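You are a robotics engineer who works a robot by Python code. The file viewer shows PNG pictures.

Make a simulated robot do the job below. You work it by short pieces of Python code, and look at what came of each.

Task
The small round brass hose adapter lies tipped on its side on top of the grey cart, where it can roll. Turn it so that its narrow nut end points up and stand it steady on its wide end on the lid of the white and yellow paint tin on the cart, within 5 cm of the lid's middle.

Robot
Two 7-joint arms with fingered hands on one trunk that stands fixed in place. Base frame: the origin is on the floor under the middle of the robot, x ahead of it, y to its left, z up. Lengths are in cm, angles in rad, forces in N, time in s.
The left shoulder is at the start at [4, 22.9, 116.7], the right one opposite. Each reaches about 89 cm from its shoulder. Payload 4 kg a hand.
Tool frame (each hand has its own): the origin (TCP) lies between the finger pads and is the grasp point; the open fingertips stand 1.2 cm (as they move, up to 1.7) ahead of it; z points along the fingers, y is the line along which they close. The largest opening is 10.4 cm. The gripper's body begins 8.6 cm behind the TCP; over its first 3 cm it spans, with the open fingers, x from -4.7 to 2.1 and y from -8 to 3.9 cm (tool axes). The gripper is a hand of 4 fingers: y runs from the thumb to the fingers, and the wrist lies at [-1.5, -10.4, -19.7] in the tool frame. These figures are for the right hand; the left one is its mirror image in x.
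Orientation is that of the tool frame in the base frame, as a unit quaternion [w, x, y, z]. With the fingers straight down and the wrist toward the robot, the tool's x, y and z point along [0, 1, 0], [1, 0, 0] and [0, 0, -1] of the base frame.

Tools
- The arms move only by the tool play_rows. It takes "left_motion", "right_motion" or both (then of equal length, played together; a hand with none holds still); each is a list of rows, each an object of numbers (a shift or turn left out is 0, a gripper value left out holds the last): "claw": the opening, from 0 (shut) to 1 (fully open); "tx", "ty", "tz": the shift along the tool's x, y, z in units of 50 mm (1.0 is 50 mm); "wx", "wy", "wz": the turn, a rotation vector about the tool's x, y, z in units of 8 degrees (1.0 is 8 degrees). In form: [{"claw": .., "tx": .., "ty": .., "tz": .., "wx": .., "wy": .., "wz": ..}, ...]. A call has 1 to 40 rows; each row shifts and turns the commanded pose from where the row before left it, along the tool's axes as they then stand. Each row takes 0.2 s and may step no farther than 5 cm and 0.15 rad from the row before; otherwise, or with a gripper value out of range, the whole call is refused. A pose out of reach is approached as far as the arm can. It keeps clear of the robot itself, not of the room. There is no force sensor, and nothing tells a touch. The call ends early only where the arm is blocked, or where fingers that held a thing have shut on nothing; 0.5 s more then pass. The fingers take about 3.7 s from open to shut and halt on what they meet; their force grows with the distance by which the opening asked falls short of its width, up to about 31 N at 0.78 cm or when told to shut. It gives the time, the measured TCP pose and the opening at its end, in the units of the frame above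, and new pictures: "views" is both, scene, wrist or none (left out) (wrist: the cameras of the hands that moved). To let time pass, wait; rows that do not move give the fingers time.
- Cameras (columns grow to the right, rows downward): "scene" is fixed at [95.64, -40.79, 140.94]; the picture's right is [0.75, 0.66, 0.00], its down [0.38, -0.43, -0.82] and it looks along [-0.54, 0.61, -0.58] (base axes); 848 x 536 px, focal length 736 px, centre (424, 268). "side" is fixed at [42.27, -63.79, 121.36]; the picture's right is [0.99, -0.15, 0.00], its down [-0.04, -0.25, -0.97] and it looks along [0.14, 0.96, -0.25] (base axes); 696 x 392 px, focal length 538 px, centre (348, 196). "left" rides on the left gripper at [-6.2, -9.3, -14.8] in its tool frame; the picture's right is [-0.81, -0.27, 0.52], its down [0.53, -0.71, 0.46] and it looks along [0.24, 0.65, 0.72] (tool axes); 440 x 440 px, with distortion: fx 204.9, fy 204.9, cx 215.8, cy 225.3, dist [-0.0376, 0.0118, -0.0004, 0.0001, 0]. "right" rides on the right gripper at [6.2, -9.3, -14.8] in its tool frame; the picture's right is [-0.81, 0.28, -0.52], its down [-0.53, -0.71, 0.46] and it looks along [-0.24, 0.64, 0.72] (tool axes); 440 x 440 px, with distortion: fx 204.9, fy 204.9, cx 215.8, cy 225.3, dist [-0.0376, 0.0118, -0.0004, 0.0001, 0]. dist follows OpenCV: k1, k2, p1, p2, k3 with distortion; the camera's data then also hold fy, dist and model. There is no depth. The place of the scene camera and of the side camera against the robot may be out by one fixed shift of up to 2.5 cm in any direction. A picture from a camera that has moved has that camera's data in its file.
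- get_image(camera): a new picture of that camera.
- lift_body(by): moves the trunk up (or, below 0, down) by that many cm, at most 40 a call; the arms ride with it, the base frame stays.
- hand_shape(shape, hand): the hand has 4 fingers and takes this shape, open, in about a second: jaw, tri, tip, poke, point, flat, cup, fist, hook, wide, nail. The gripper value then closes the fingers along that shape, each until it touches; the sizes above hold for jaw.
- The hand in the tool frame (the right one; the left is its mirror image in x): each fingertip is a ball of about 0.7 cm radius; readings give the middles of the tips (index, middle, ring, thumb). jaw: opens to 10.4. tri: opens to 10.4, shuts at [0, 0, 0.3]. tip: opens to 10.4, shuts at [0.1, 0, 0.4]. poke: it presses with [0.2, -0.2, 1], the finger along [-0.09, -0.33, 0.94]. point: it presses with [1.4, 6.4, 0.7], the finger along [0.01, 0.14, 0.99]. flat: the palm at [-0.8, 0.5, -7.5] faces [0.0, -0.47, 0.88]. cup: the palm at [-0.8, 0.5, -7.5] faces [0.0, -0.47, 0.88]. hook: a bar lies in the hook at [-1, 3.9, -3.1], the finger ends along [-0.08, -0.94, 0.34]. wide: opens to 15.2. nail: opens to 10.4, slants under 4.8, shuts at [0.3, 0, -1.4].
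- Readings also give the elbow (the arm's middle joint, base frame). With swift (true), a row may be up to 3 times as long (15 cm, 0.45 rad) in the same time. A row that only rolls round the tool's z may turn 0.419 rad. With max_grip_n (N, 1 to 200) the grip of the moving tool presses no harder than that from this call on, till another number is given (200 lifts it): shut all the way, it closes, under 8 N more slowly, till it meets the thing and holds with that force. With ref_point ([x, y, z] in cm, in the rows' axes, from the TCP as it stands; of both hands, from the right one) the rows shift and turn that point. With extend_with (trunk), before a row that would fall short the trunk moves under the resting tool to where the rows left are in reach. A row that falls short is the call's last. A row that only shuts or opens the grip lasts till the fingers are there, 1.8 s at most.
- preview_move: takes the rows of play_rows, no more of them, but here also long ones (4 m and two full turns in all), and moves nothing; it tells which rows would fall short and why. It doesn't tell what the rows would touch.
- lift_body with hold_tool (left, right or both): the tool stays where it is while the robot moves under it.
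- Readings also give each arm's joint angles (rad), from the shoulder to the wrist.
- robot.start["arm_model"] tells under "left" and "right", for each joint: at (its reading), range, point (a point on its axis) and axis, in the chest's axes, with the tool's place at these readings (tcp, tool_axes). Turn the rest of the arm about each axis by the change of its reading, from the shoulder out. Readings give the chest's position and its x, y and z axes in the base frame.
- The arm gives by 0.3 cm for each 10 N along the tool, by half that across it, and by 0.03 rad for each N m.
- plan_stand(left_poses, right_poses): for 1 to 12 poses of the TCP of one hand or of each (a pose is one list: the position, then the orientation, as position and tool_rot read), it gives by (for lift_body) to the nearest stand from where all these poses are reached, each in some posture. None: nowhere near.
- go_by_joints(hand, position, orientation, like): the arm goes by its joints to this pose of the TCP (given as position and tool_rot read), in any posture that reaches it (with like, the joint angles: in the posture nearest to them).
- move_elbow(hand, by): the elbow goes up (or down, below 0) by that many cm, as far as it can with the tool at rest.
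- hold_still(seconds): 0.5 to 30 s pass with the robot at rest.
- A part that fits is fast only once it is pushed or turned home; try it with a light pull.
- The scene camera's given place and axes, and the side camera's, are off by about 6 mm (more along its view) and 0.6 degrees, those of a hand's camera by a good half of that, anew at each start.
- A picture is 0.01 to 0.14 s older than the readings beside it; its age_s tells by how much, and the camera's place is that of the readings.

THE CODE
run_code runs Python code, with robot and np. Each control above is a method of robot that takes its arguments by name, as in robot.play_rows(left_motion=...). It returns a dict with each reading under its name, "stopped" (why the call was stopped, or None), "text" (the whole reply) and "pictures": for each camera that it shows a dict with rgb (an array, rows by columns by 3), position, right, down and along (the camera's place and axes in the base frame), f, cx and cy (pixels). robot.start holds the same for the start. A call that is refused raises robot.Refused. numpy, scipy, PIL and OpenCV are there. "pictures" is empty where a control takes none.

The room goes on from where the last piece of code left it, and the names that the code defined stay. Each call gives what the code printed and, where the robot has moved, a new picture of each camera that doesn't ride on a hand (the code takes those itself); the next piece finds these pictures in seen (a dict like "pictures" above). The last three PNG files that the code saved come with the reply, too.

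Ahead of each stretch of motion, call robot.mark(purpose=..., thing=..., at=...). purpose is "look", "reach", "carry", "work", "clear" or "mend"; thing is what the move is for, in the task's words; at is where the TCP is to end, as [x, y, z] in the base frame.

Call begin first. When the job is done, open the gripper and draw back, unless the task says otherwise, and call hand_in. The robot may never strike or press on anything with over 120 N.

Request:
begin()

```text
The code runs in /workdir/runs/start0.
clock: 0.0
left_position: [58.67, 22.31, 109.35]
left_tool_rot: [-0.001, 0.706, 0.708, -0.001]
left_width: 10.37
left_shape: jaw
left_fingertips: [[-0.65, 5.86, 0.21], [1.11, 5.97, 0.43], [2.82, 5.95, -0.05], [-0.01, -5.92, 0.15]]
left_joint angles: [1.47, 0.827, -1.042, 1.862, 1.082, -1.639, 0.885]
left_elbow: [29.35, 46.61, 115.7]
right_position: [52.3, -15.13, 109.6]
right_tool_rot: [0.001, 0.707, 0.707, 0.0]
right_width: 10.34
right_shape: jaw
right_fingertips: [[0.65, 5.76, 0.31], [-1.09, 5.88, 0.48], [-2.74, 5.92, 0.01], [0.02, -5.83, 0.18]]
right_joint angles: [1.899, 0.806, -1.545, 2.07, -1.876, 1.496, -1.871]
right_elbow: [28.48, -45.58, 125.18]
trunk travel left (down, up): [-37.3, 13.4]
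chest position: [1.5, 0.06, 116.63]
chest axes: [[0.9999, 0.0003, -0.0137], [-0.0003, 1.0, 0.0], [0.0137, 0.0, 0.9999]]
at 0 s; pictures: scene, side
```

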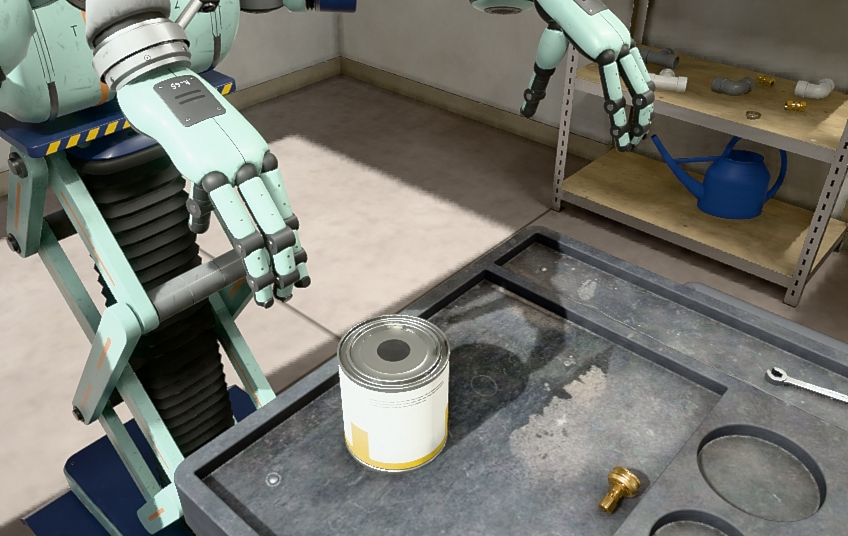

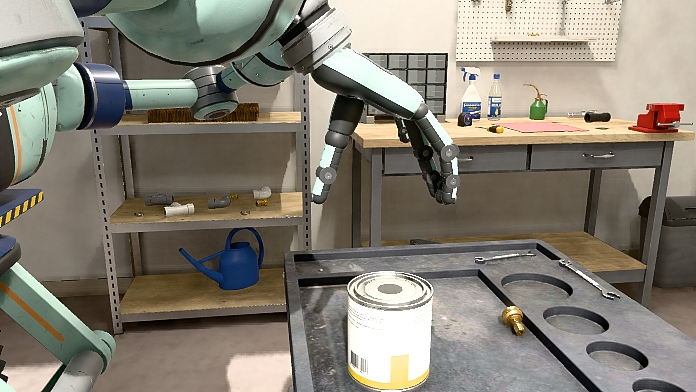

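```python
from PIL import Image
import cv2, json
print(robot.start.keys())
print(robot.start['arm_model'])
P={}
for c in ['scene','side','left','right']:
    r=robot.get_image(camera=c)
    P[c]=r['pictures'][c]
    print(c,{k:v for k,v in P[c].items() if k!='rgb'})
def crop(p,x0,y0,x1,y1,s,name=None):
    im=cv2.resize(p['rgb'][y0:y1,x0:x1],None,fx=s,fy=s,interpolation=cv2.INTER_CUBIC)
    if name: Image.fromarray(im).save(name)
    return im
a=crop(P['scene'],580,450,660,530,10)
b=crop(P['side'],485,295,538,348,15)
b=cv2.resize(b,(800,800))
Image.fromarray(np.hstack([a,b])).save('a.png')
Image.fromarray(np.hstack([cv2.resize(P[c]['rgb'],None,fx=2,fy=2) for c in ['left','right']])).save('b.png')
```

```text
dict_keys(['stopped', 'text', 'clock', 'left_position', 'left_tool_rot', 'left_width', 'left_shape', 'left_fingertips', 'left_joint angles', 'left_elbow', 'right_position', 'right_tool_rot', 'right_width', 'right_shape', 'right_fingertips', 'right_joint angles', 'right_elbow', 'trunk travel left (down, up)', 'chest position', 'chest axes', 'pictures', 'arm_model'])
{'left': {'at': [1.46992, 0.82659, -1.04196, 1.86262, 1.0821, -1.63852, 0.88436], 'range': [[-1.15192, 2.96706], [-0.40143, 2.56563], [-2.56563, 2.56563], [0.03491, 2.51327], [-2.86234, 2.86234], [-2.00713, 2.00713], [-3.00197, 3.00197]], 'point': [[2.41, 15.79, 0.07], [2.41, 22.89, 0.07], [9.38, 30.49, -0.54], [27.71, 46.45, -0.6], [34.86, 40.29, 4.11], [44.59, 23.74, 13.67], [48.02, 23.75, 9.36]], 'axis': [[0.0, -1.0, 0.0], [0.0872, 0.0, 0.9962], [-0.6748, -0.7356, 0.059], [0.2945, -0.3418, -0.8924], [-0.4539, 0.7718, -0.4454], [-0.6043, -0.6339, -0.4826], [-0.6226, -0.0022, 0.7825]], 'slides': [False, False, False, False, False, False, False], 'tcp': [55.56, 22.28, -5.78], 'tool_axes': [[-0.0015, 1.0,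 0.0016], [0.9997, 0.0015, 0.0263], [0.0263, 0.0017, -0.9997]]}, 'right': {'at': [1.89822, 0.80687, -1.54409, 2.06979, -1.87553, 1.49505, -1.87064], 'range': [[-1.15192, 2.96706], [-0.40143, 2.56563], [-2.56563, 2.56563], [0.03491, 2.51327], [-2.86234, 2.86234], [-2.00713, 2.00713], [-3.00197, 3.00197]], 'point': [[2.41, -15.79, 0.07], [2.41, -22.89, 0.07], [9.15, -30.35, 2.46], [26.91, -45.67, 8.85], [32.43, -36.97, 11.1], [38.38, -16.53, 13.74], [41.81, -16.53, 9.45]], 'axis': [[0.0, -1.0, 0.0], [0.3344, 0.0, -0.9424], [0.652, -0.7221, 0.2313], [-0.3524, -0.0184, 0.9357], [0.2775, 0.9528, 0.1233], [-0.7468, 0.2946, -0.5962], [0.6236, -0.0011, -0.7817]], 'slides': [False, False, False, False, False, False, False], 'tcp': [49.37, -15.06, -5.69], 'tool_axes': [[0.0001, 1.0, -0.0014], [0.9996, 0.0, 0.0276], [0.0276, -0.0014, -0.9996]]}}
scene {'position': array([ 95.64, -40.79, 140.94]), 'right': array([0.7477, 0.664 , 0.    ]), 'down': array([ 0.3831, -0.4315, -0.8167]), 'along': array([-0.5423,  0.6107, -0.577 ]), 'f': 736.3, 'cx': 424.0, 'cy': 268.0, 'age_s': 0.064}
side {'position': array([ 42.27, -63.79, 121.36]), 'right': array([ 0.9893, -0.1459,  0.    ]), 'down': array([-0.0363, -0.2464, -0.9685]), 'along': array([ 0.1413,  0.9581, -0.2491]), 'f': 538.5, 'cx': 348.0, 'cy': 196.0, 'age_s': 0.09}
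left {'position': array([ 49.36,  15.98, 124.32]), 'right': array([-0.2741, -0.8091, -0.5197]), 'down': array([-0.7148,  0.533 , -0.4529]), 'along': array([ 0.6434,  0.2474, -0.7244]), 'f': 204.9, 'cx': 215.8, 'cy': 225.3, 'fy': 204.9, 'dist': array([-0.0376,  0.0118, -0.0004,  0.0001,  0.    ]), 'model': 'radial', 'age_s': 0.02}
right {'position': array([ 43.17,  -8.78, 124.32]), 'right': array([ 0.2748, -0.8094,  0.5191]), 'down': array([-0.7126, -0.5339, -0.4551]), 'along': array([ 0.6455, -0.2448, -0.7235]), 'f': 204.9, 'cx': 215.8, 'cy': 225.3, 'fy': 204.9, 'dist': array([-0.0376,  0.0118, -0.0004,  0.0001,  0.    ]), 'model': 'radial', 'age_s': 0.031}
at 0 s; pictures: a.png, b.png
```

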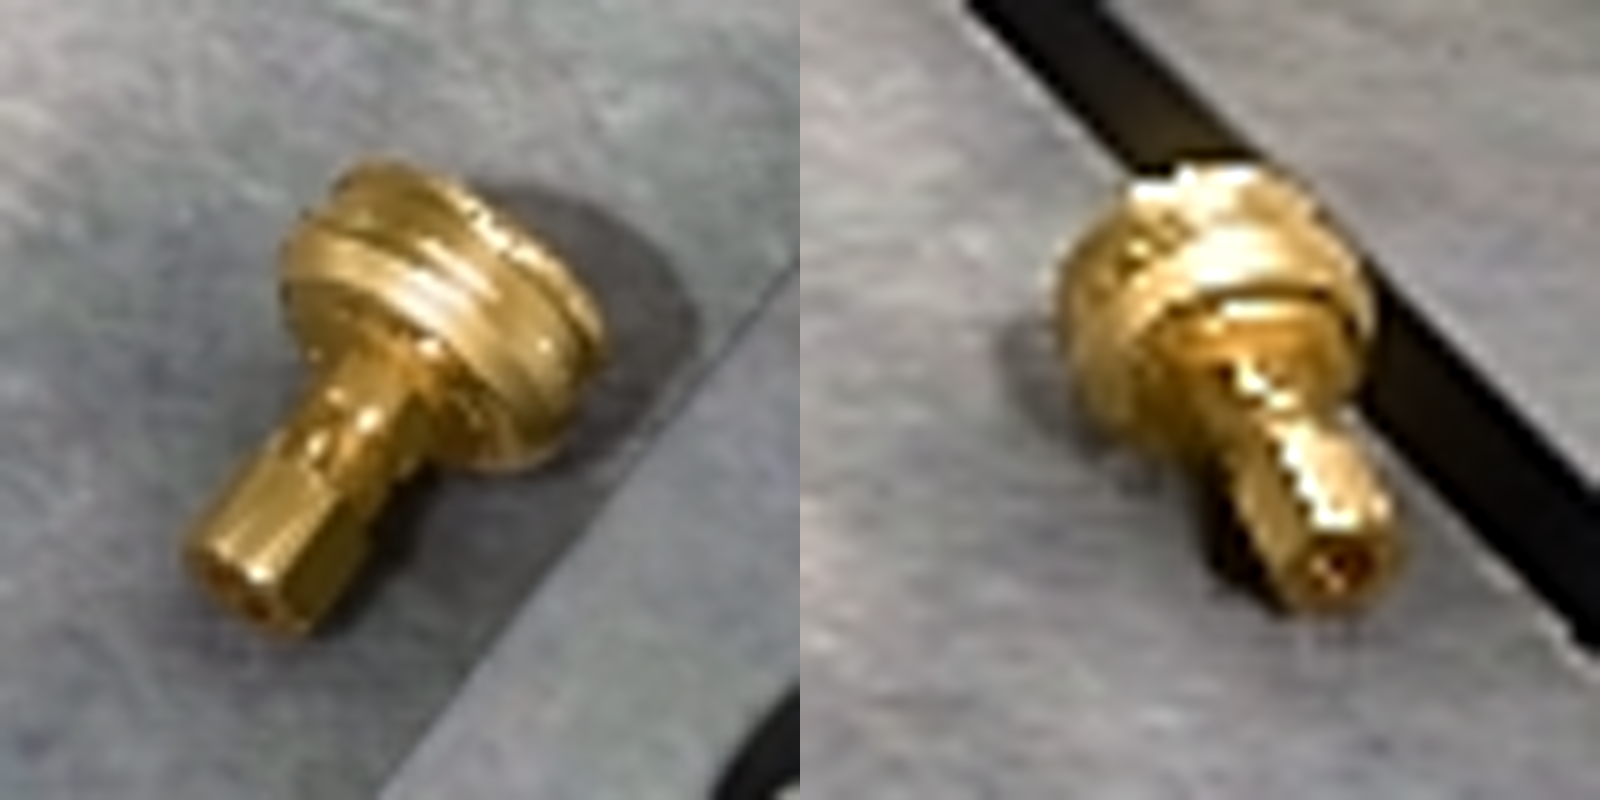

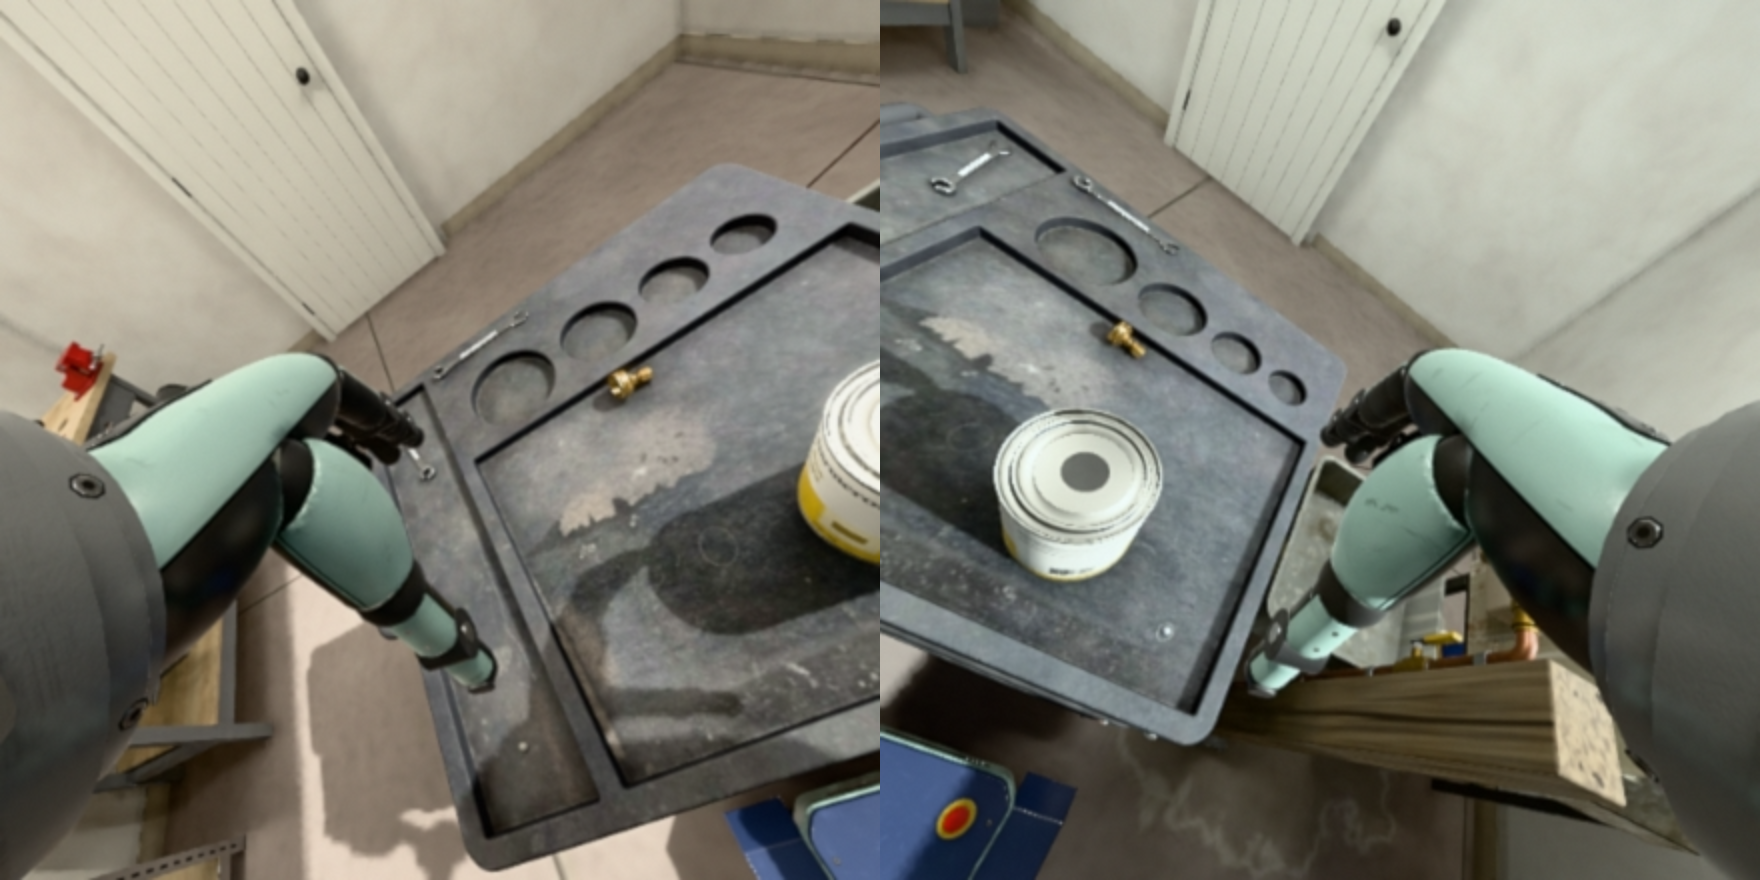

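```python
from scipy.spatial.transform import Rotation as Rot
from scipy.optimize import least_squares
np.set_printoptions(precision=3,suppress=True,linewidth=160)
def camR(p): return np.array([p['right'],p['down'],p['along']],float)
def ray(p,u,v):
    if 'dist' in p:
        K=np.array([[p['f'],0,p['cx']],[0,p['fy'],p['cy']],[0,0,1]])
        x,y=cv2.undistortPoints(np.array([[[u,v]]],float),K,np.array(p['dist']))[0,0]
    else: x,y=(u-p['cx'])/p['f'],(v-p['cy'])/p['f']
    d=camR(p).T@np.array([x,y,1]); return np.array(p['position'],float),d/np.linalg.norm(d)
def proj(p,X):
    X=np.atleast_2d(X); c=(X-p['position'])@camR(p).T
    x=c[:,0]/c[:,2]; y=c[:,1]/c[:,2]
    if 'dist' in p:
        k1,k2,p1,p2,k3=p['dist']; r2=x*x+y*y; s=1+k1*r2+k2*r2**2+k3*r2**3
        x,y=x*s+2*p1*x*y+p2*(r2+2*x*x),y*s+p1*(r2+2*y*y)+2*p2*x*y
    return np.stack([p['cx']+p['f']*x,p['cy']+p['f']*y],1)
def tri(obs):
    A=np.zeros((3,3));b=np.zeros(3)
    for p,u,v in obs:
        o,d=ray(p,u,v); M=np.eye(3)-np.outer(d,d); A+=M;b+=M@o
    X=np.linalg.solve(A,b)
    return X,[ (proj(p,X)[0]-[u,v]).round(1) for p,u,v in obs]
def onz(p,u,v,z):
    o,d=ray(p,u,v); return o+d*(z-o[2])/d[2]
def q2R(q): return Rot.from_quat([q[1],q[2],q[3],q[0]]).as_matrix()
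def R2q(R):
    q=Rot.from_matrix(R).as_quat(); return [float(q[3]),float(q[0]),float(q[1]),float(q[2])]
S,D,L,Rr=P['scene'],P['side'],P['left'],P['right']
print('lid',tri([(S,393.5,350.5),(D,390,289)]),tri([(S,393.5,350.5),(D,390,289),(Rr,101,236)]))
print('wide',tri([(S,624,481),(D,512.5,317)]),tri([(L,311,192),(Rr,120,167)]))
print('nut end',tri([(S,603.5,509),(D,520.3,332.5)]),tri([(L,325,186.5),(Rr,131,176.5)]))
s=robot.start
ims=[]
for c in ['scene','side']:
    im=cv2.resize(P[c]['rgb'],None,fx=2,fy=2,interpolation=cv2.INTER_CUBIC)
    for h in ['left','right']:
        T=np.array(s[h+'_position'])+np.array(s[h+'_fingertips'])@q2R(s[h+'_tool_rot']).T
        for u,v in proj(P[c],T): cv2.circle(im,(int(u*2),int(v*2)),4,(255,0,0),-1)
    Image.fromarray(im).save(c+'.png')
Image.fromarray(np.hstack([crop(L,295,172,335,212,20),crop(Rr,103,150,143,190,20)])).save('b.png')
```

```text
lid (array([56.974, -1.803, 92.561]), [array([-0.1, -2.7]), array([1.2, 1.8])]) (array([56.998, -2.624, 92.882]), [array([-5.8, -0.9]), array([2.9, 2.1]), array([-2.7, -2.9])])
wide (array([78.876,  7.814, 82.085]), [array([-0.2, -3.7]), array([1.6, 1.9])]) (array([78.984,  5.723, 82.556]), [array([-0.1, -0.3]), array([-0.2,  0.2])])
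nut end (array([78.709,  4.415, 81.166]), [array([-0.2, -5.2]), array([2.3, 2.6])]) (array([78.764,  2.502, 81.936]), [array([-0.3, -0.7]), array([-0.5,  0.4])])
at 0 s; pictures: scene.png, side.png, b.png
```

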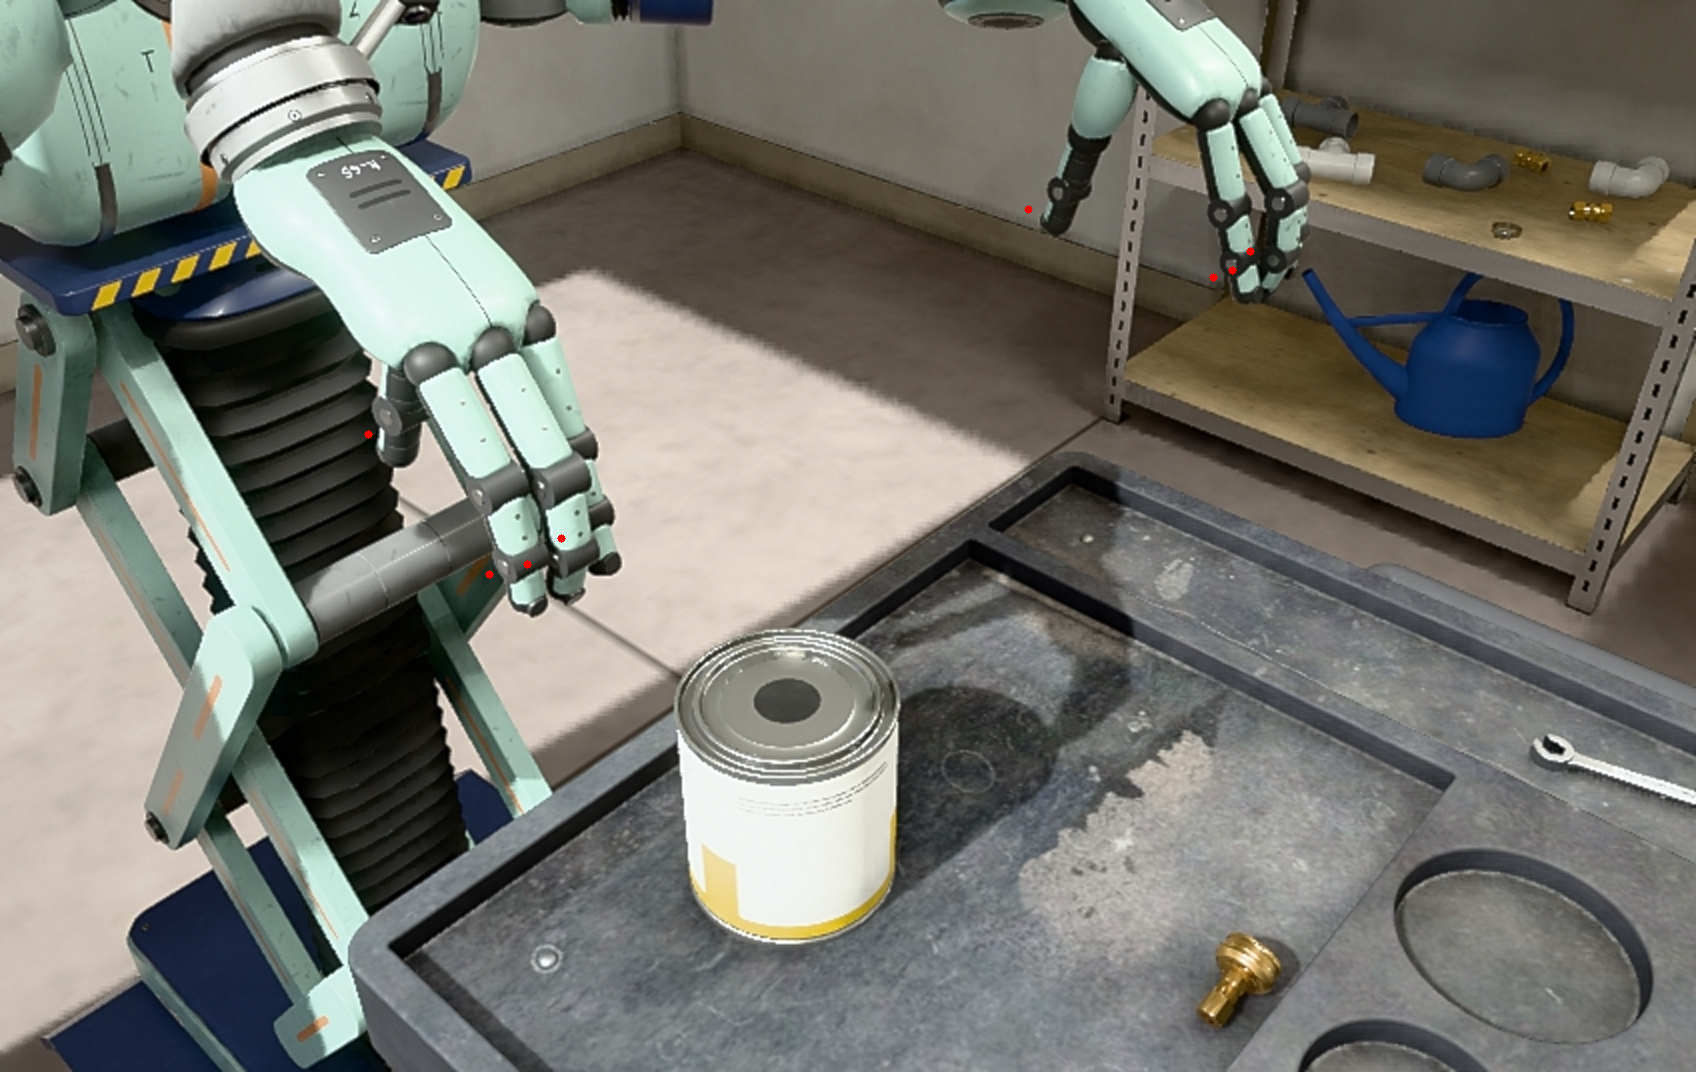

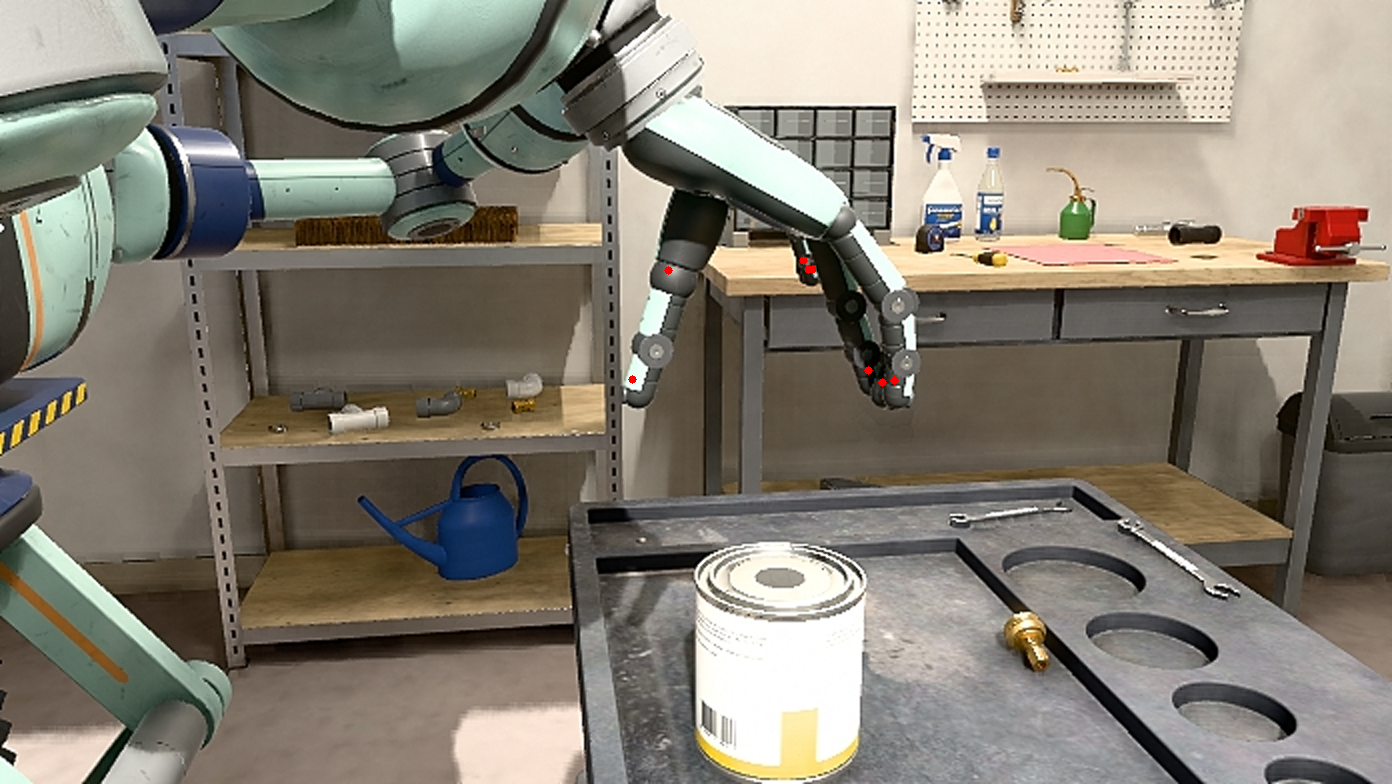

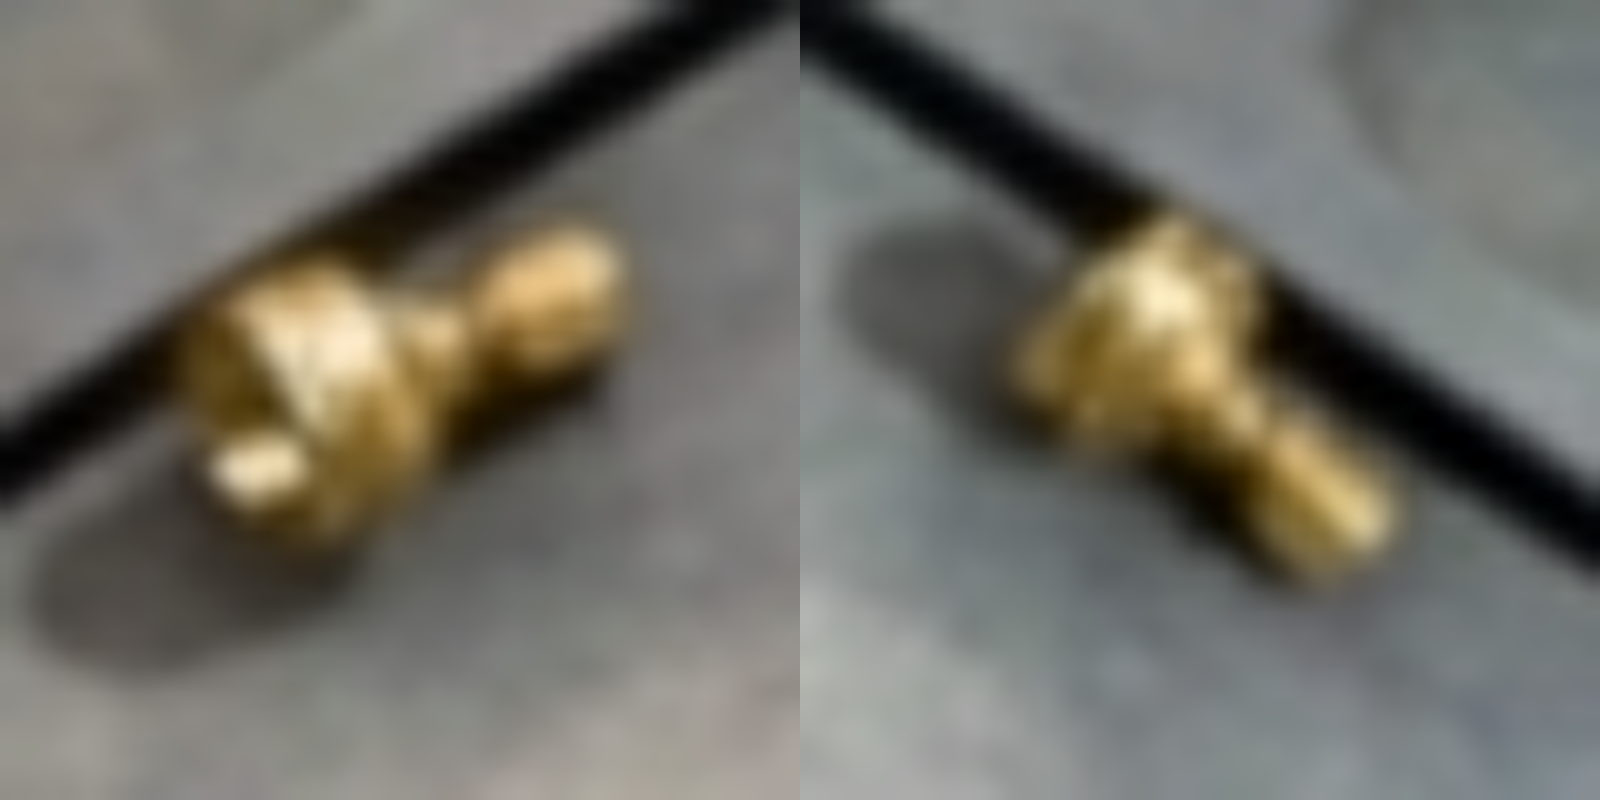

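```python
feat={
'A':{'scene':(728,388.5),'side':(479,269.5),'left':(236.5,228.5),'right':(50,113.5)},
'B':{'scene':(486,270),'side':(298,278.5),'left':(312.5,394)},
'C':{'scene':(193.5,473),'right':(157.5,358)},
'D':{'left':(425,111.5),'right':(214,221.5)},
'E':{'scene':(273,479.5),'right':(142.5,315.5)},
'F':{'scene':(484.5,385),'left':(358.5,273)},
'G':{'scene':(544,269),'side':(320.5,270),'left':(261,373)},
'H':{'scene':(536.5,232),'side':(293.5,254),'left':(244,419)},
'lid':{'scene':(393.5,350.5),'side':(390,289),'right':(101,236)},
'I':{'scene':(494,263),'left':(300,399.5)},
'J':{'side':(537,242.5),'right':(59,61)},
'K':{'side':(563,262.5),'left':(220,186),'right':(101.5,91.5)},
'rth':{'scene':(199,226),'side':(319,197)},
'rring':{'scene':(264,299),'side':(449,197)},
'rmid':{'scene':(283,294)},
'rind':{'scene':(302,280)},
'lth':{'scene':(527,111)},
'lind':{'scene':(622,145)},
}
def sheet(items,name,w=14,s=8,cols=7):
    tiles=[]
    for lab,p,(u,v) in items:
        x0,y0=int(u)-w,int(v)-w
        pad=cv2.copyMakeBorder(p['rgb'],50,50,50,50,cv2.BORDER_CONSTANT)
        t=cv2.resize(pad[y0+50:y0+50+2*w,x0+50:x0+50+2*w],None,fx=s,fy=s,interpolation=cv2.INTER_CUBIC)
        t=(255*(t/255.)**0.7).astype(np.uint8)
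        cv2.circle(t,(int((u-x0)*s),int((v-y0)*s)),2,(255,0,0),-1)
        cv2.putText(t,lab,(2,14),0,0.5,(0,255,0),1); tiles.append(t)
    while len(tiles)%cols: tiles.append(np.zeros_like(tiles[0]))
    Image.fromarray(np.vstack([np.hstack(tiles[i:i+cols]) for i in range(0,len(tiles),cols)])).save(name)
sheet([(k+' '+c,P[c],uv) for k in feat for c,uv in feat[k].items()],'a.png')
```

```text
at 0 s; pictures: a.png
```

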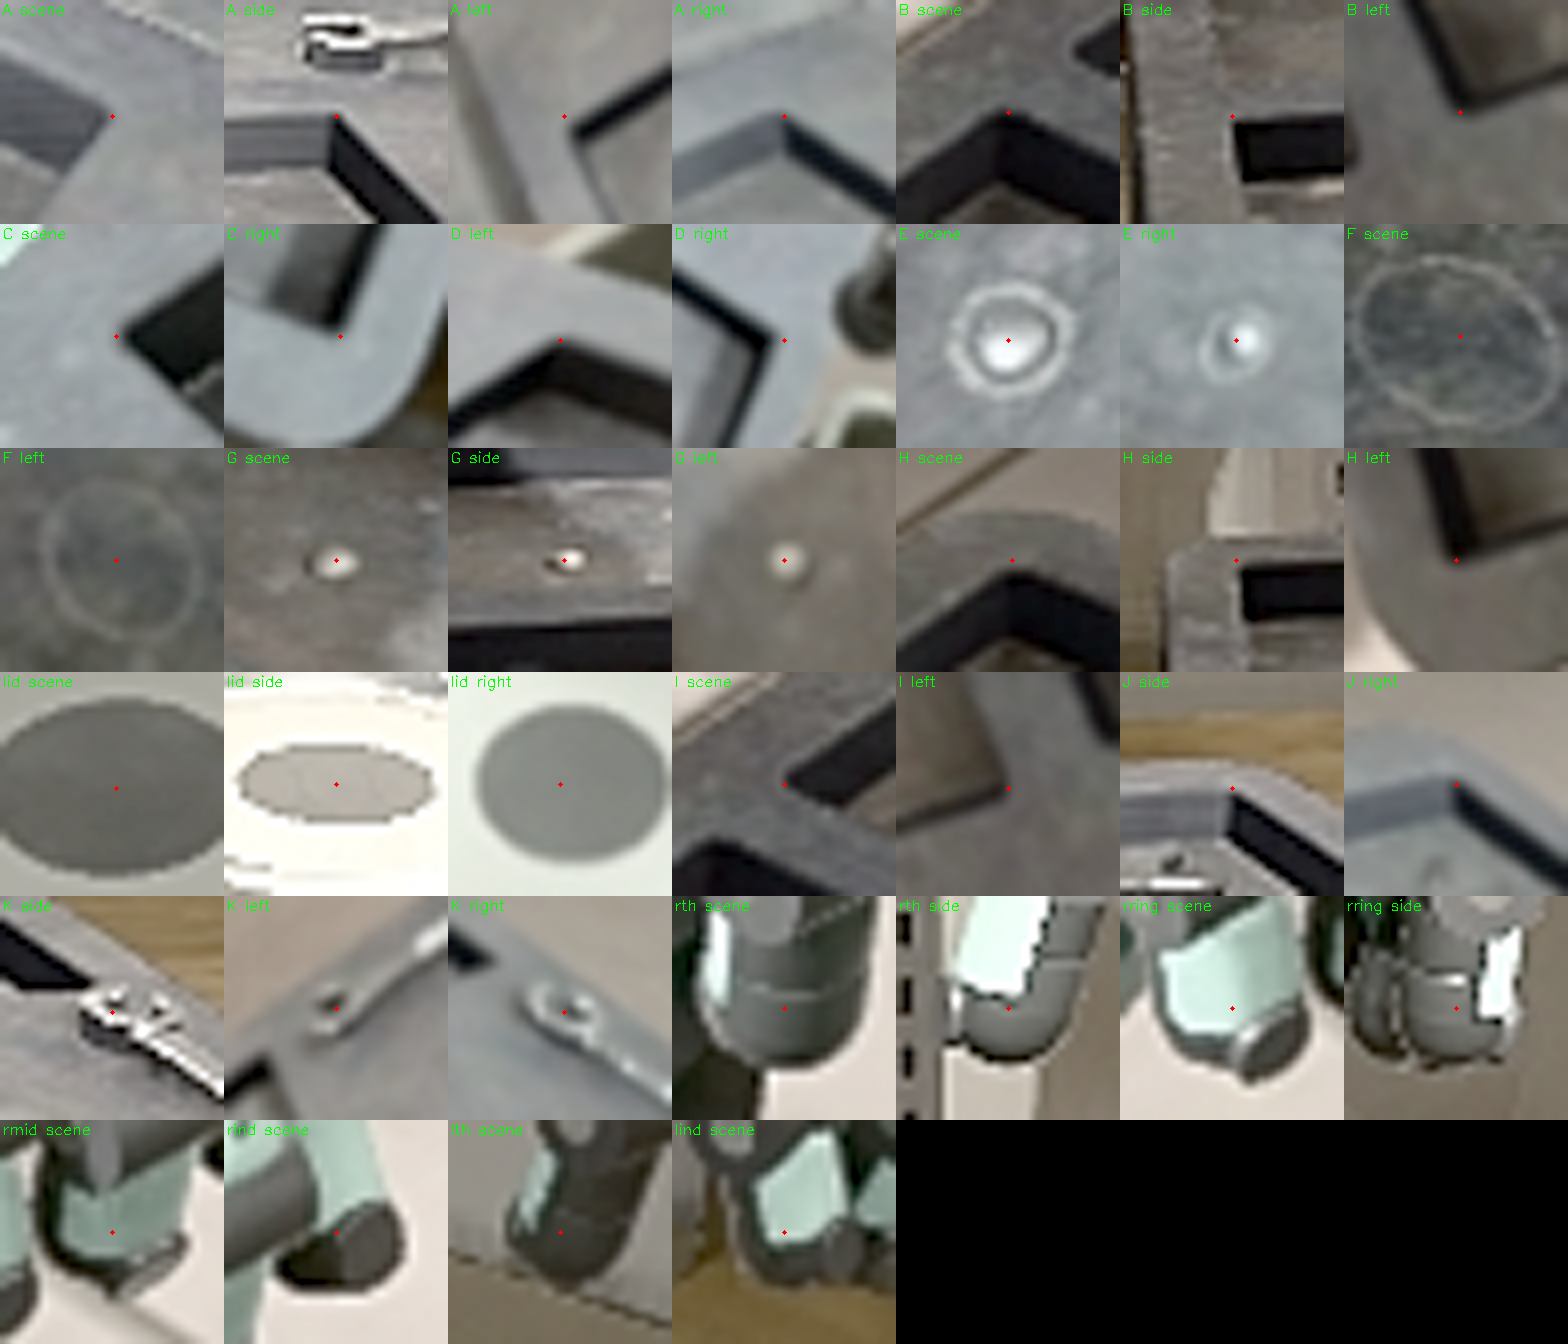

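```python
feat['A'].update(left=(237,229.7),right=(50,113.2),side=(478.8,269.3))
feat['B'].update(scene=(485.6,269.8),side=(298,279.2))
feat['C'].update(scene=(194,473.1),right=(157.5,357.8))
feat['D'].update(right=(213.4,221.2))
feat['E'].update(scene=(273.3,479.5),right=(142.4,315.8))
feat['F'].update(scene=(484.2,385.7),left=(359.1,273.3))
feat['G'].update(scene=(544,269.4),side=(321.2,270))
feat['H'].update(scene=(536.4,233),side=(293.9,254.6),left=(243.8,419.6))
feat['lid'].update(right=(102.6,235.9),scene=(393.5,350.4))
feat['J'].update(right=(59,60.6))
feat.pop('K'); feat['rth']['scene']=(199,224.5); feat['rth']['side']=(319.3,196); feat['lth']['scene']=(527,110.8);feat['rring']['scene']=(263.5,297.5);feat['rring']['side']=(449,196.5); feat['rmid']['scene']=(282.5,292.5); feat['rind']['scene']=(301,278.5)
tips={}
for h in 'lr':
    H={'l':'left','r':'right'}[h]
    T=np.array(s[H+'_position'])+np.array(s[H+'_fingertips'])@q2R(s[H+'_tool_rot']).T
    for n,t in zip(['ind','mid','ring','th'],T): tips[h+n]=t
cams=['scene','side','left','right']
def corr(p,c):  # c: 3 shift (camera axes), 3 rot (camera axes)
    q=dict(p); R=camR(p); q['position']=p['position']+R.T@c[:3]
    R2=Rot.from_rotvec(c[3:6]).as_matrix()@R
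    q['right'],q['down'],q['along']=R2; return q
keys=list(feat)
X0=np.array([tips[k] if k in tips else tri([(P[c],*uv) for c,uv in feat[k].items()])[0] for k in keys])
def res(x):
    C=x[:24].reshape(4,6); sh=x[24:27]; X=x[27:].reshape(-1,3); r=[]
    Q={c:corr(P[c],C[i]) for i,c in enumerate(cams)}
    for k,Xk in zip(keys,X):
        for c,uv in feat[k].items(): r+=list((proj(Q[c],Xk)[0]-uv)/(1.5 if k in tips else 0.5))
        if k in tips: r+=list((Xk-tips[k])/0.08)
    for i,c in enumerate(cams):
        if i<2: r+=list((C[i,:3]-camR(P[c])@sh)/np.array([.35,.35,.6]))+list(C[i,3:]/0.007)
        else: r+=list(C[i,:3]/np.array([.2,.2,.3]))+list(C[i,3:]/0.004)
    r+=list(sh/1.5)
    z=np.array([X[keys.index(k),2] for k in 'ABCDHIJ']); r+=list((z-z.mean())/0.03)
    r.append((X[keys.index('E'),2]-X[keys.index('F'),2])/0.05)
    return np.array(r)
o=least_squares(res,np.r_[np.zeros(27),X0.ravel()],x_scale='jac')
print(o.cost,len(o.fun)); C=o.x[:24].reshape(4,6); print(C,o.x[24:27])
XF=dict(zip(keys,o.x[27:].reshape(-1,3)))
for k in keys: print(k,XF[k])
CC=dict(zip(cams,C))
Q={c:corr(P[c],CC[c]) for c in cams}
S,D,L,Rr=[Q[c] for c in cams]
print('wide',tri([(S,624,481),(D,512.5,317),(L,311,192),(Rr,120,167)]))
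print('nut end',tri([(S,603.5,509),(D,520.3,332.5)]))
print(np.sqrt(np.diag(np.linalg.inv(o.jac.T@o.jac)))[27:].reshape(-1,3)[:9])
```

```text
8.186167920560239 125
[[-1.349 -0.68   0.296 -0.     0.001  0.001]
 [-0.702 -0.684 -1.091  0.003 -0.008  0.002]
 [ 0.051 -0.062 -0.214 -0.002 -0.003  0.002]
 [-0.052  0.002 -0.363 -0.002  0.003 -0.003]] [-0.988 -0.654  0.739]
A [80.276 24.754 83.73 ]
B [46.489 24.89  83.734]
C [ 46.309 -21.001  83.739]
D [ 80.117 -21.078  83.733]
E [ 51.555 -15.683  82.194]
F [59.057  8.578 82.191]
G [51.322 32.049 82.288]
H [46.348 37.147 83.738]
lid [56.438 -3.184 93.774]
I [46.38  26.972 83.734]
J [98.26  36.931 83.737]
rth [ 46.434 -15.128 109.42 ]
rring [ 58.242 -17.877 109.594]
rmid [ 58.201 -16.221 109.108]
rind [ 58.093 -14.444 109.291]
lth [ 52.737  22.274 109.214]
lind [ 64.532  21.679 109.128]
wide (array([78.009,  5.745, 83.832]), [array([-0.8,  0.8]), array([ 0.4, -0.7]), array([-0.2,  0.3]), array([-0.1,  0. ])])
nut end (array([77.847,  2.654, 82.734]), [array([-0. , -0.6]), array([0.3, 0.3])])
[[0.152 0.229 0.192]
 [0.155 0.207 0.194]
 [0.144 0.128 0.192]
 [0.227 0.196 0.195]
 [0.129 0.12  0.194]
 [0.128 0.156 0.192]
 [0.156 0.252 0.226]
 [0.172 0.267 0.196]
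 [0.092 0.105 0.127]]
at 0 s; pictures: none, as the robot has not moved
```

```python
def avg(c,n=6):
    ps=[robot.get_image(camera=c)['pictures'][c] for _ in range(n)]
    p=dict(ps[0]); p['rgb']=np.mean([q['rgb'] for q in ps],0).round().astype(np.uint8); return p
def frame(a):
    a=a/np.linalg.norm(a); e=np.cross(a,[0,0,1.]) if abs(a[2])<0.9 else np.cross(a,[1.,0,0]); e/=np.linalg.norm(e); return a,e,np.cross(e,a)
def rings(B,a,prof,n=48):
    a,e,f=frame(a); t=np.linspace(0,2*np.pi,n)
    return [B+a*h+r*(np.outer(np.cos(t),e)+np.outer(np.sin(t),f)) for h,r in prof]
def overlay(p,curves,ctr,w,size=800,pts=()):
    u,v=proj(p,ctr)[0]; x0,y0=int(u)-w,int(v)-w; s=size/(2*w)
    pad=cv2.copyMakeBorder(p['rgb'],200,200,200,200,cv2.BORDER_CONSTANT)
    im=cv2.resize(pad[y0+200:y0+200+2*w,x0+200:x0+200+2*w],(size,size),interpolation=cv2.INTER_CUBIC)
    for c in curves:
        q=((proj(p,c)-[x0,y0])*s).round().astype(np.int32); cv2.polylines(im,[q],False,(0,255,255),1,cv2.LINE_AA)
    for X in pts:
        q=((proj(p,X)[0]-[x0,y0])*s).round().astype(int); cv2.circle(im,(int(q[0]),int(q[1])),3,(255,0,0),-1)
    cv2.putText(im,f'{x0},{y0} s={s:.2f}',(4,16),0,0.6,(0,255,0),1)
    return im
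a0=np.array([77.847,2.654,82.734])-[78.009,5.745,83.78]; a0/=np.linalg.norm(a0)
Ltot=4.2
B0=np.array([77.847,2.654,82.76])-a0*Ltot
prof=[(0,1.5),(1.3,1.5),(1.6,1.0),(1.6,.55),(2.9,.55),(2.9,.7),(4.2,.7)]
ctr=B0+a0*2
ims=[overlay(Q[c],rings(B0,a0,prof),ctr,w) for c,w in zip(cams,[35,22,18,18])]
Image.fromarray(np.vstack([np.hstack(ims[:2]),np.hstack(ims[2:])])).save('a.png')
print(a0,B0)
```

```text
[-0.05  -0.946 -0.32 ] [78.055  6.627 84.105]
at 0 s; pictures: a.png
```

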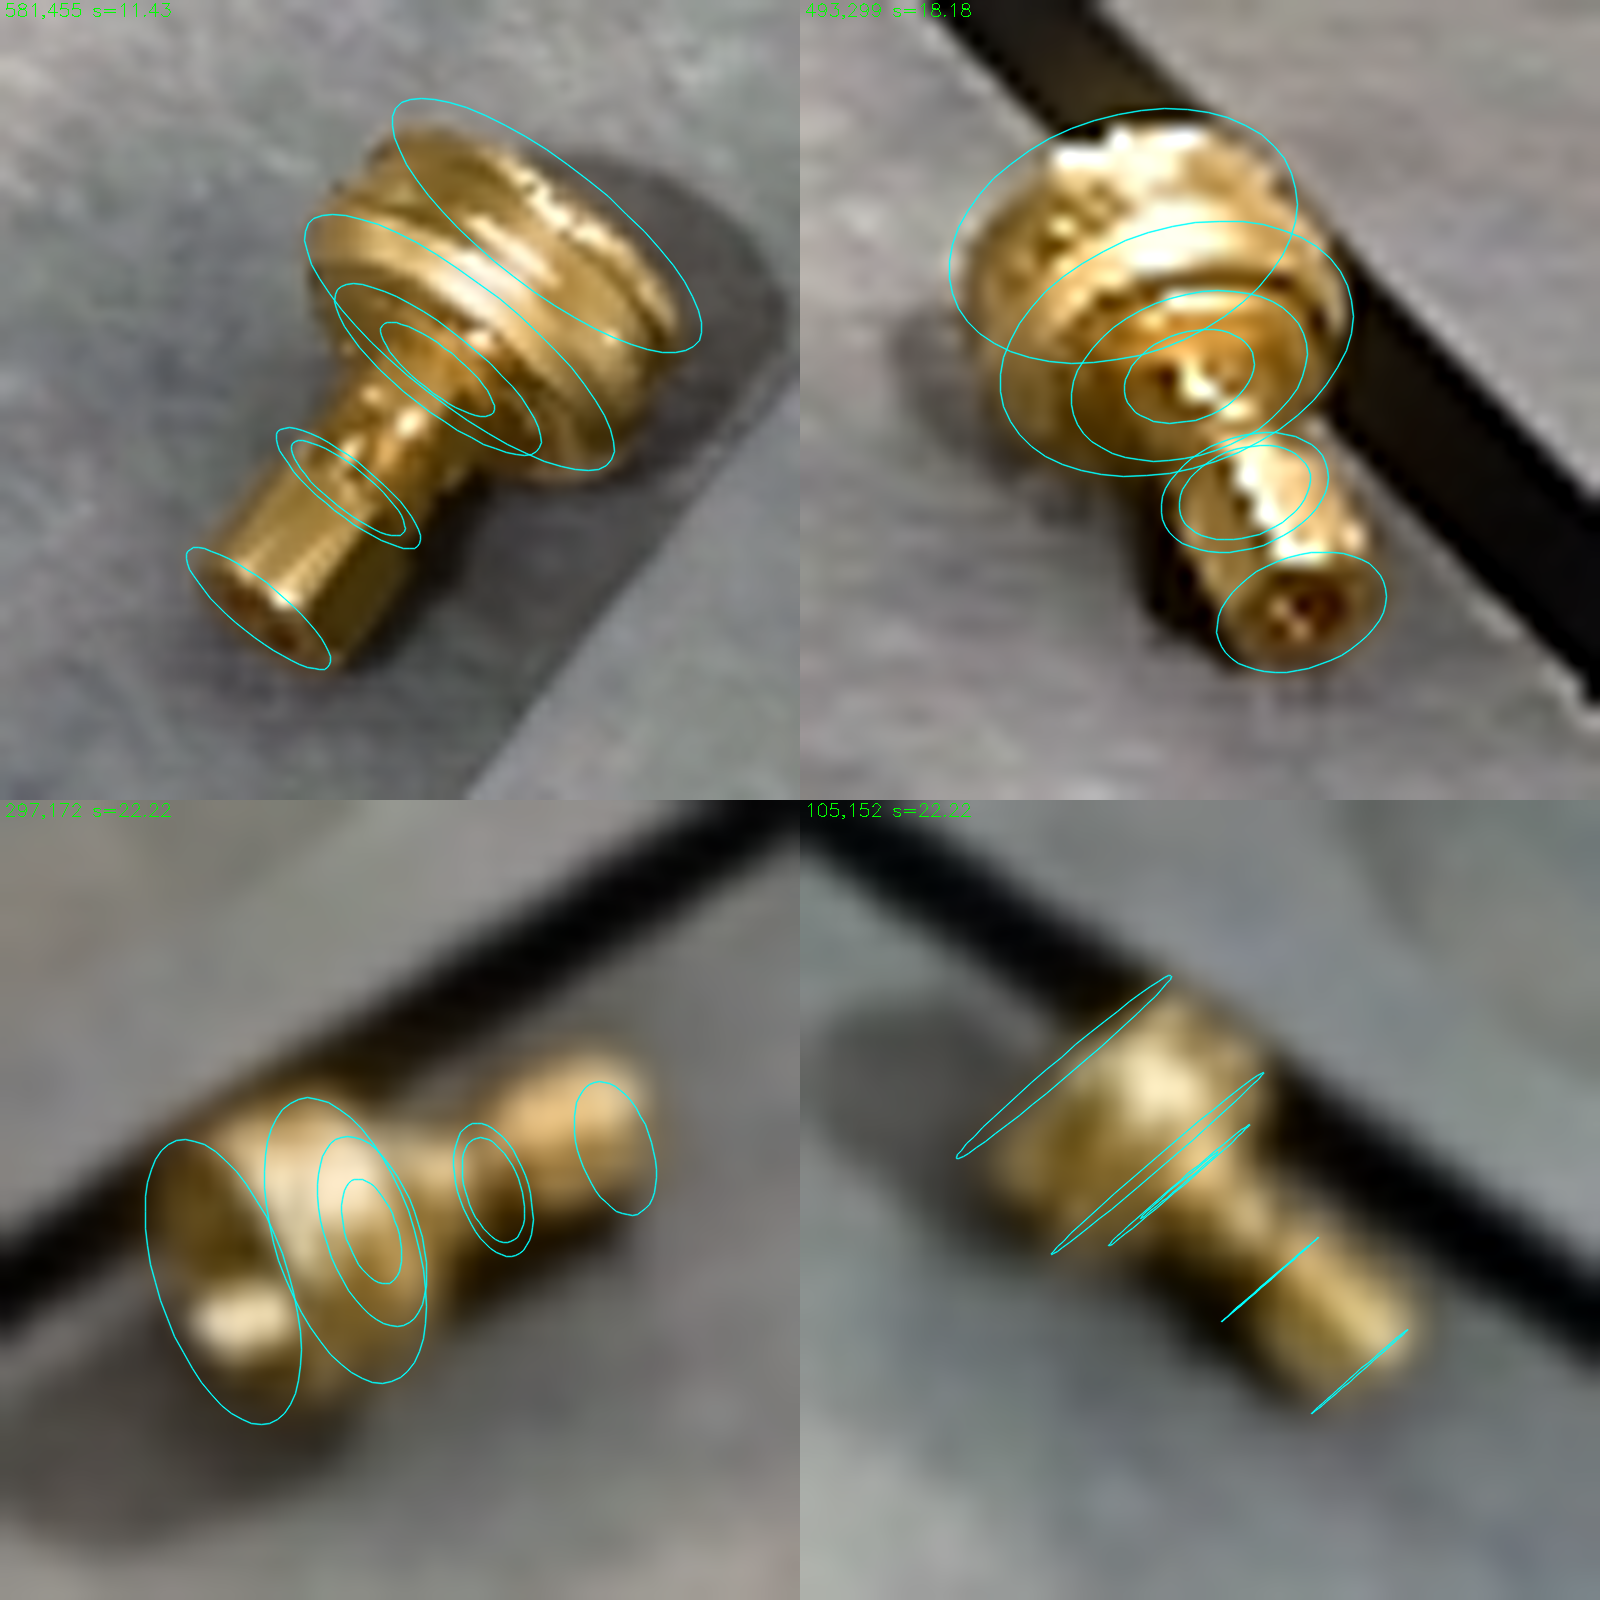

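```python
a0=np.array([-0.05,-0.955,-0.293]); a0/=np.linalg.norm(a0)
N0=np.array([77.85,2.65,82.80]); B0=N0-a0*4.0
prof=[(0,1.42),(1.2,1.48),(1.5,1.0),(1.5,.58),(2.8,.5),(2.8,.69),(4.0,.69)]
LID=XF['lid']
def pickR(alpha,pitch,a=a0):
    # alpha: lean toward the nut beyond perpendicular; pitch: roll about the axis, finger side up
    y=np.cross([0,0,1.],a); y/=np.linalg.norm(y); x=-a; z=np.cross(x,y)
    R=np.stack([x,y,z],1)
    return R@Rot.from_rotvec([-np.radians(pitch),0,0]).as_matrix()@Rot.from_rotvec([0,np.radians(alpha),0]).as_matrix()
def row(p0,R0,p1,R1,claw=None):
    t=R0.T@(np.array(p1)-p0)/5; w=Rot.from_matrix(R0.T@R1).as_rotvec()/np.radians(8)
    r=dict(zip(['tx','ty','tz','wx','wy','wz'],map(float,np.r_[t,w])))
    if claw is not None: r['claw']=float(claw)
    return r
p0=np.array(s['right_position']); R0=q2R(s['right_tool_rot'])
for al in [0,10,18]:
  for pi in [5,10,15,20]:
    R=pickR(al,pi); G=B0+a0*2.5; p=G-R@[0.1,0,0.4]; W=p+R@[-1.5,-10.4,-19.7]
    d=np.hypot(np.linalg.norm(W[:2]-LID[:2])-5.5,W[2]-94.1)
    r=robot.preview_move(right_motion=[row(p0,R0,p,R)])
    print(al,pi,R[:,1],R[:,2],W,round(d,1),round(np.linalg.norm(W-[4,-22.9,116.7]),1),r['text'][:400])
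```

```text
0 5 [ 0.993 -0.078  0.083] [ 0.102  0.287 -0.952] [ 65.457  -2.405 101.049] 7.8 66.6 right hand would fall short: row 1 (row 1: the arm is stretched; short by 0.4 cm and 0.0 rad; the last pose is in reach with the trunk moved by -5.0 cm; with extend_with the robot looks for a place from which the rows are in reach)
right fingertips at the last pose, as now bent (base frame): [[83.6, 4.1, 84.0], [83.6, 2.5, 83.4], [83.5, 0.8, 83.3], [72.0, 4.4, 83.0]]
0 10 [ 0.981 -0.102  0.166] [ 0.188  0.279 -0.942] [63.856 -1.99  99.97 ] 6.2 65.6 every row is in reach
right fingertips at the last pose, as now bent (base frame): [[83.5, 4.0, 84.5], [83.6, 2.4, 83.9], [83.4, 0.6, 83.8], [72.0, 4.6, 82.5]]
0 15 [ 0.961 -0.126  0.247] [ 0.273  0.269 -0.924] [62.362 -1.541 98.76 ] 4.7 64.7 every row is in reach
right fingertips at the last pose, as now bent (base frame): [[83.4, 3.8, 85.0], [83.5, 2.2, 84.4], [83.3, 0.5, 84.3], [72.1, 4.7, 82.0]]
0 20 [ 0.933 -0.149  0.327] [ 0.356  0.257 -0.898] [60.986 -1.06  97.429] 3.4 64.0 every row is in reach
right fingertips at the last pose, as now bent (base frame): [[83.3, 3.7, 85.4], [83.3, 2.1, 84.9], [83.1, 0.4, 84.7], [72.3, 4.8, 81.5]]
10 5 [ 0.993 -0.078  0.083] [ 0.109  0.448 -0.887] [65.343 -5.547 99.478] 6.5 66.0 every row is in reach
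right fingertips at the last pose, as now bent (base frame): [[83.6, 4.1, 84.1], [83.7, 2.6, 83.2], [83.6, 0.9, 82.8], [72.0, 4.4, 82.9]]
10 10 [ 0.981 -0.102  0.166] [ 0.194  0.441 -0.876] [63.793 -5.137 98.406] 4.8 65.0 every row is in reach
right fingertips at the last pose, as now bent (base frame): [[83.5, 3.9, 84.6], [83.6, 2.4, 83.7], [83.5, 0.7, 83.3], [72.0, 4.5, 82.4]]
10 15 [ 0.961 -0.126  0.247] [ 0.278  0.431 -0.859] [62.348 -4.693 97.206] 3.2 64.2 every row is in reach
right fingertips at the last pose, as now bent (base frame): [[83.4, 3.8, 85.0], [83.5, 2.3, 84.2], [83.4, 0.6, 83.8], [72.1, 4.7, 82.0]]
10 20 [ 0.933 -0.149  0.327] [ 0.359  0.419 -0.834] [61.02 -4.22 95.89] 2.0 63.5 every row is in reach
right fingertips at the last pose, as now bent (base frame): [[83.2, 3.7, 85.5], [83.4, 2.2, 84.7], [83.3, 0.5, 84.3], [72.3, 4.8, 81.5]]
18 5 [ 0.993 -0.078  0.083] [ 0.113  0.568 -0.815] [65.301 -7.837 97.845] 5.9 65.9 every row is in reach
right fingertips at the last pose, as now bent (base frame): [[83.6, 4.0, 84.1], [83.7, 2.7, 83.1], [83.6, 1.0, 82.4], [72.0, 4.4, 82.9]]
18 10 [ 0.981 -0.102  0.166] [ 0.195  0.56  -0.805] [63.828 -7.433 96.782] 4.0 64.9 every row is in reach
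right fingertips at the last pose, as now bent (base frame): [[83.5, 3.9, 84.6], [83.6, 2.5, 83.6], [83.6, 0.9, 82.9], [72.0, 4.5, 82.4]]
18 15 [ 0.961 -0.126  0.247] [ 0.275  0.551 -0.788] [62.459 -6.999 95.599] 2.2 64.2 every row is in reach
right fingertips at the last pose, as now bent (base frame): [[83.4, 3.7, 85.1], [83.6, 2.4, 84.1], [83.5, 0.8, 83.4], [72.1, 4.7, 81.9]]
18 20 [ 0.933 -0.149  0.327] [ 0.354  0.539 -0.764] [61.205 -6.536 94.304] 0.4 63.6 every row is in reach
right fingertips at the last pose, as now bent (base frame): [[83.2, 3.6, 85.5], [83.4, 2.2, 84.6], [83.4, 0.6, 83.9], [72.3, 4.8, 81.5]]
at 0 s; pictures: scene, side
```

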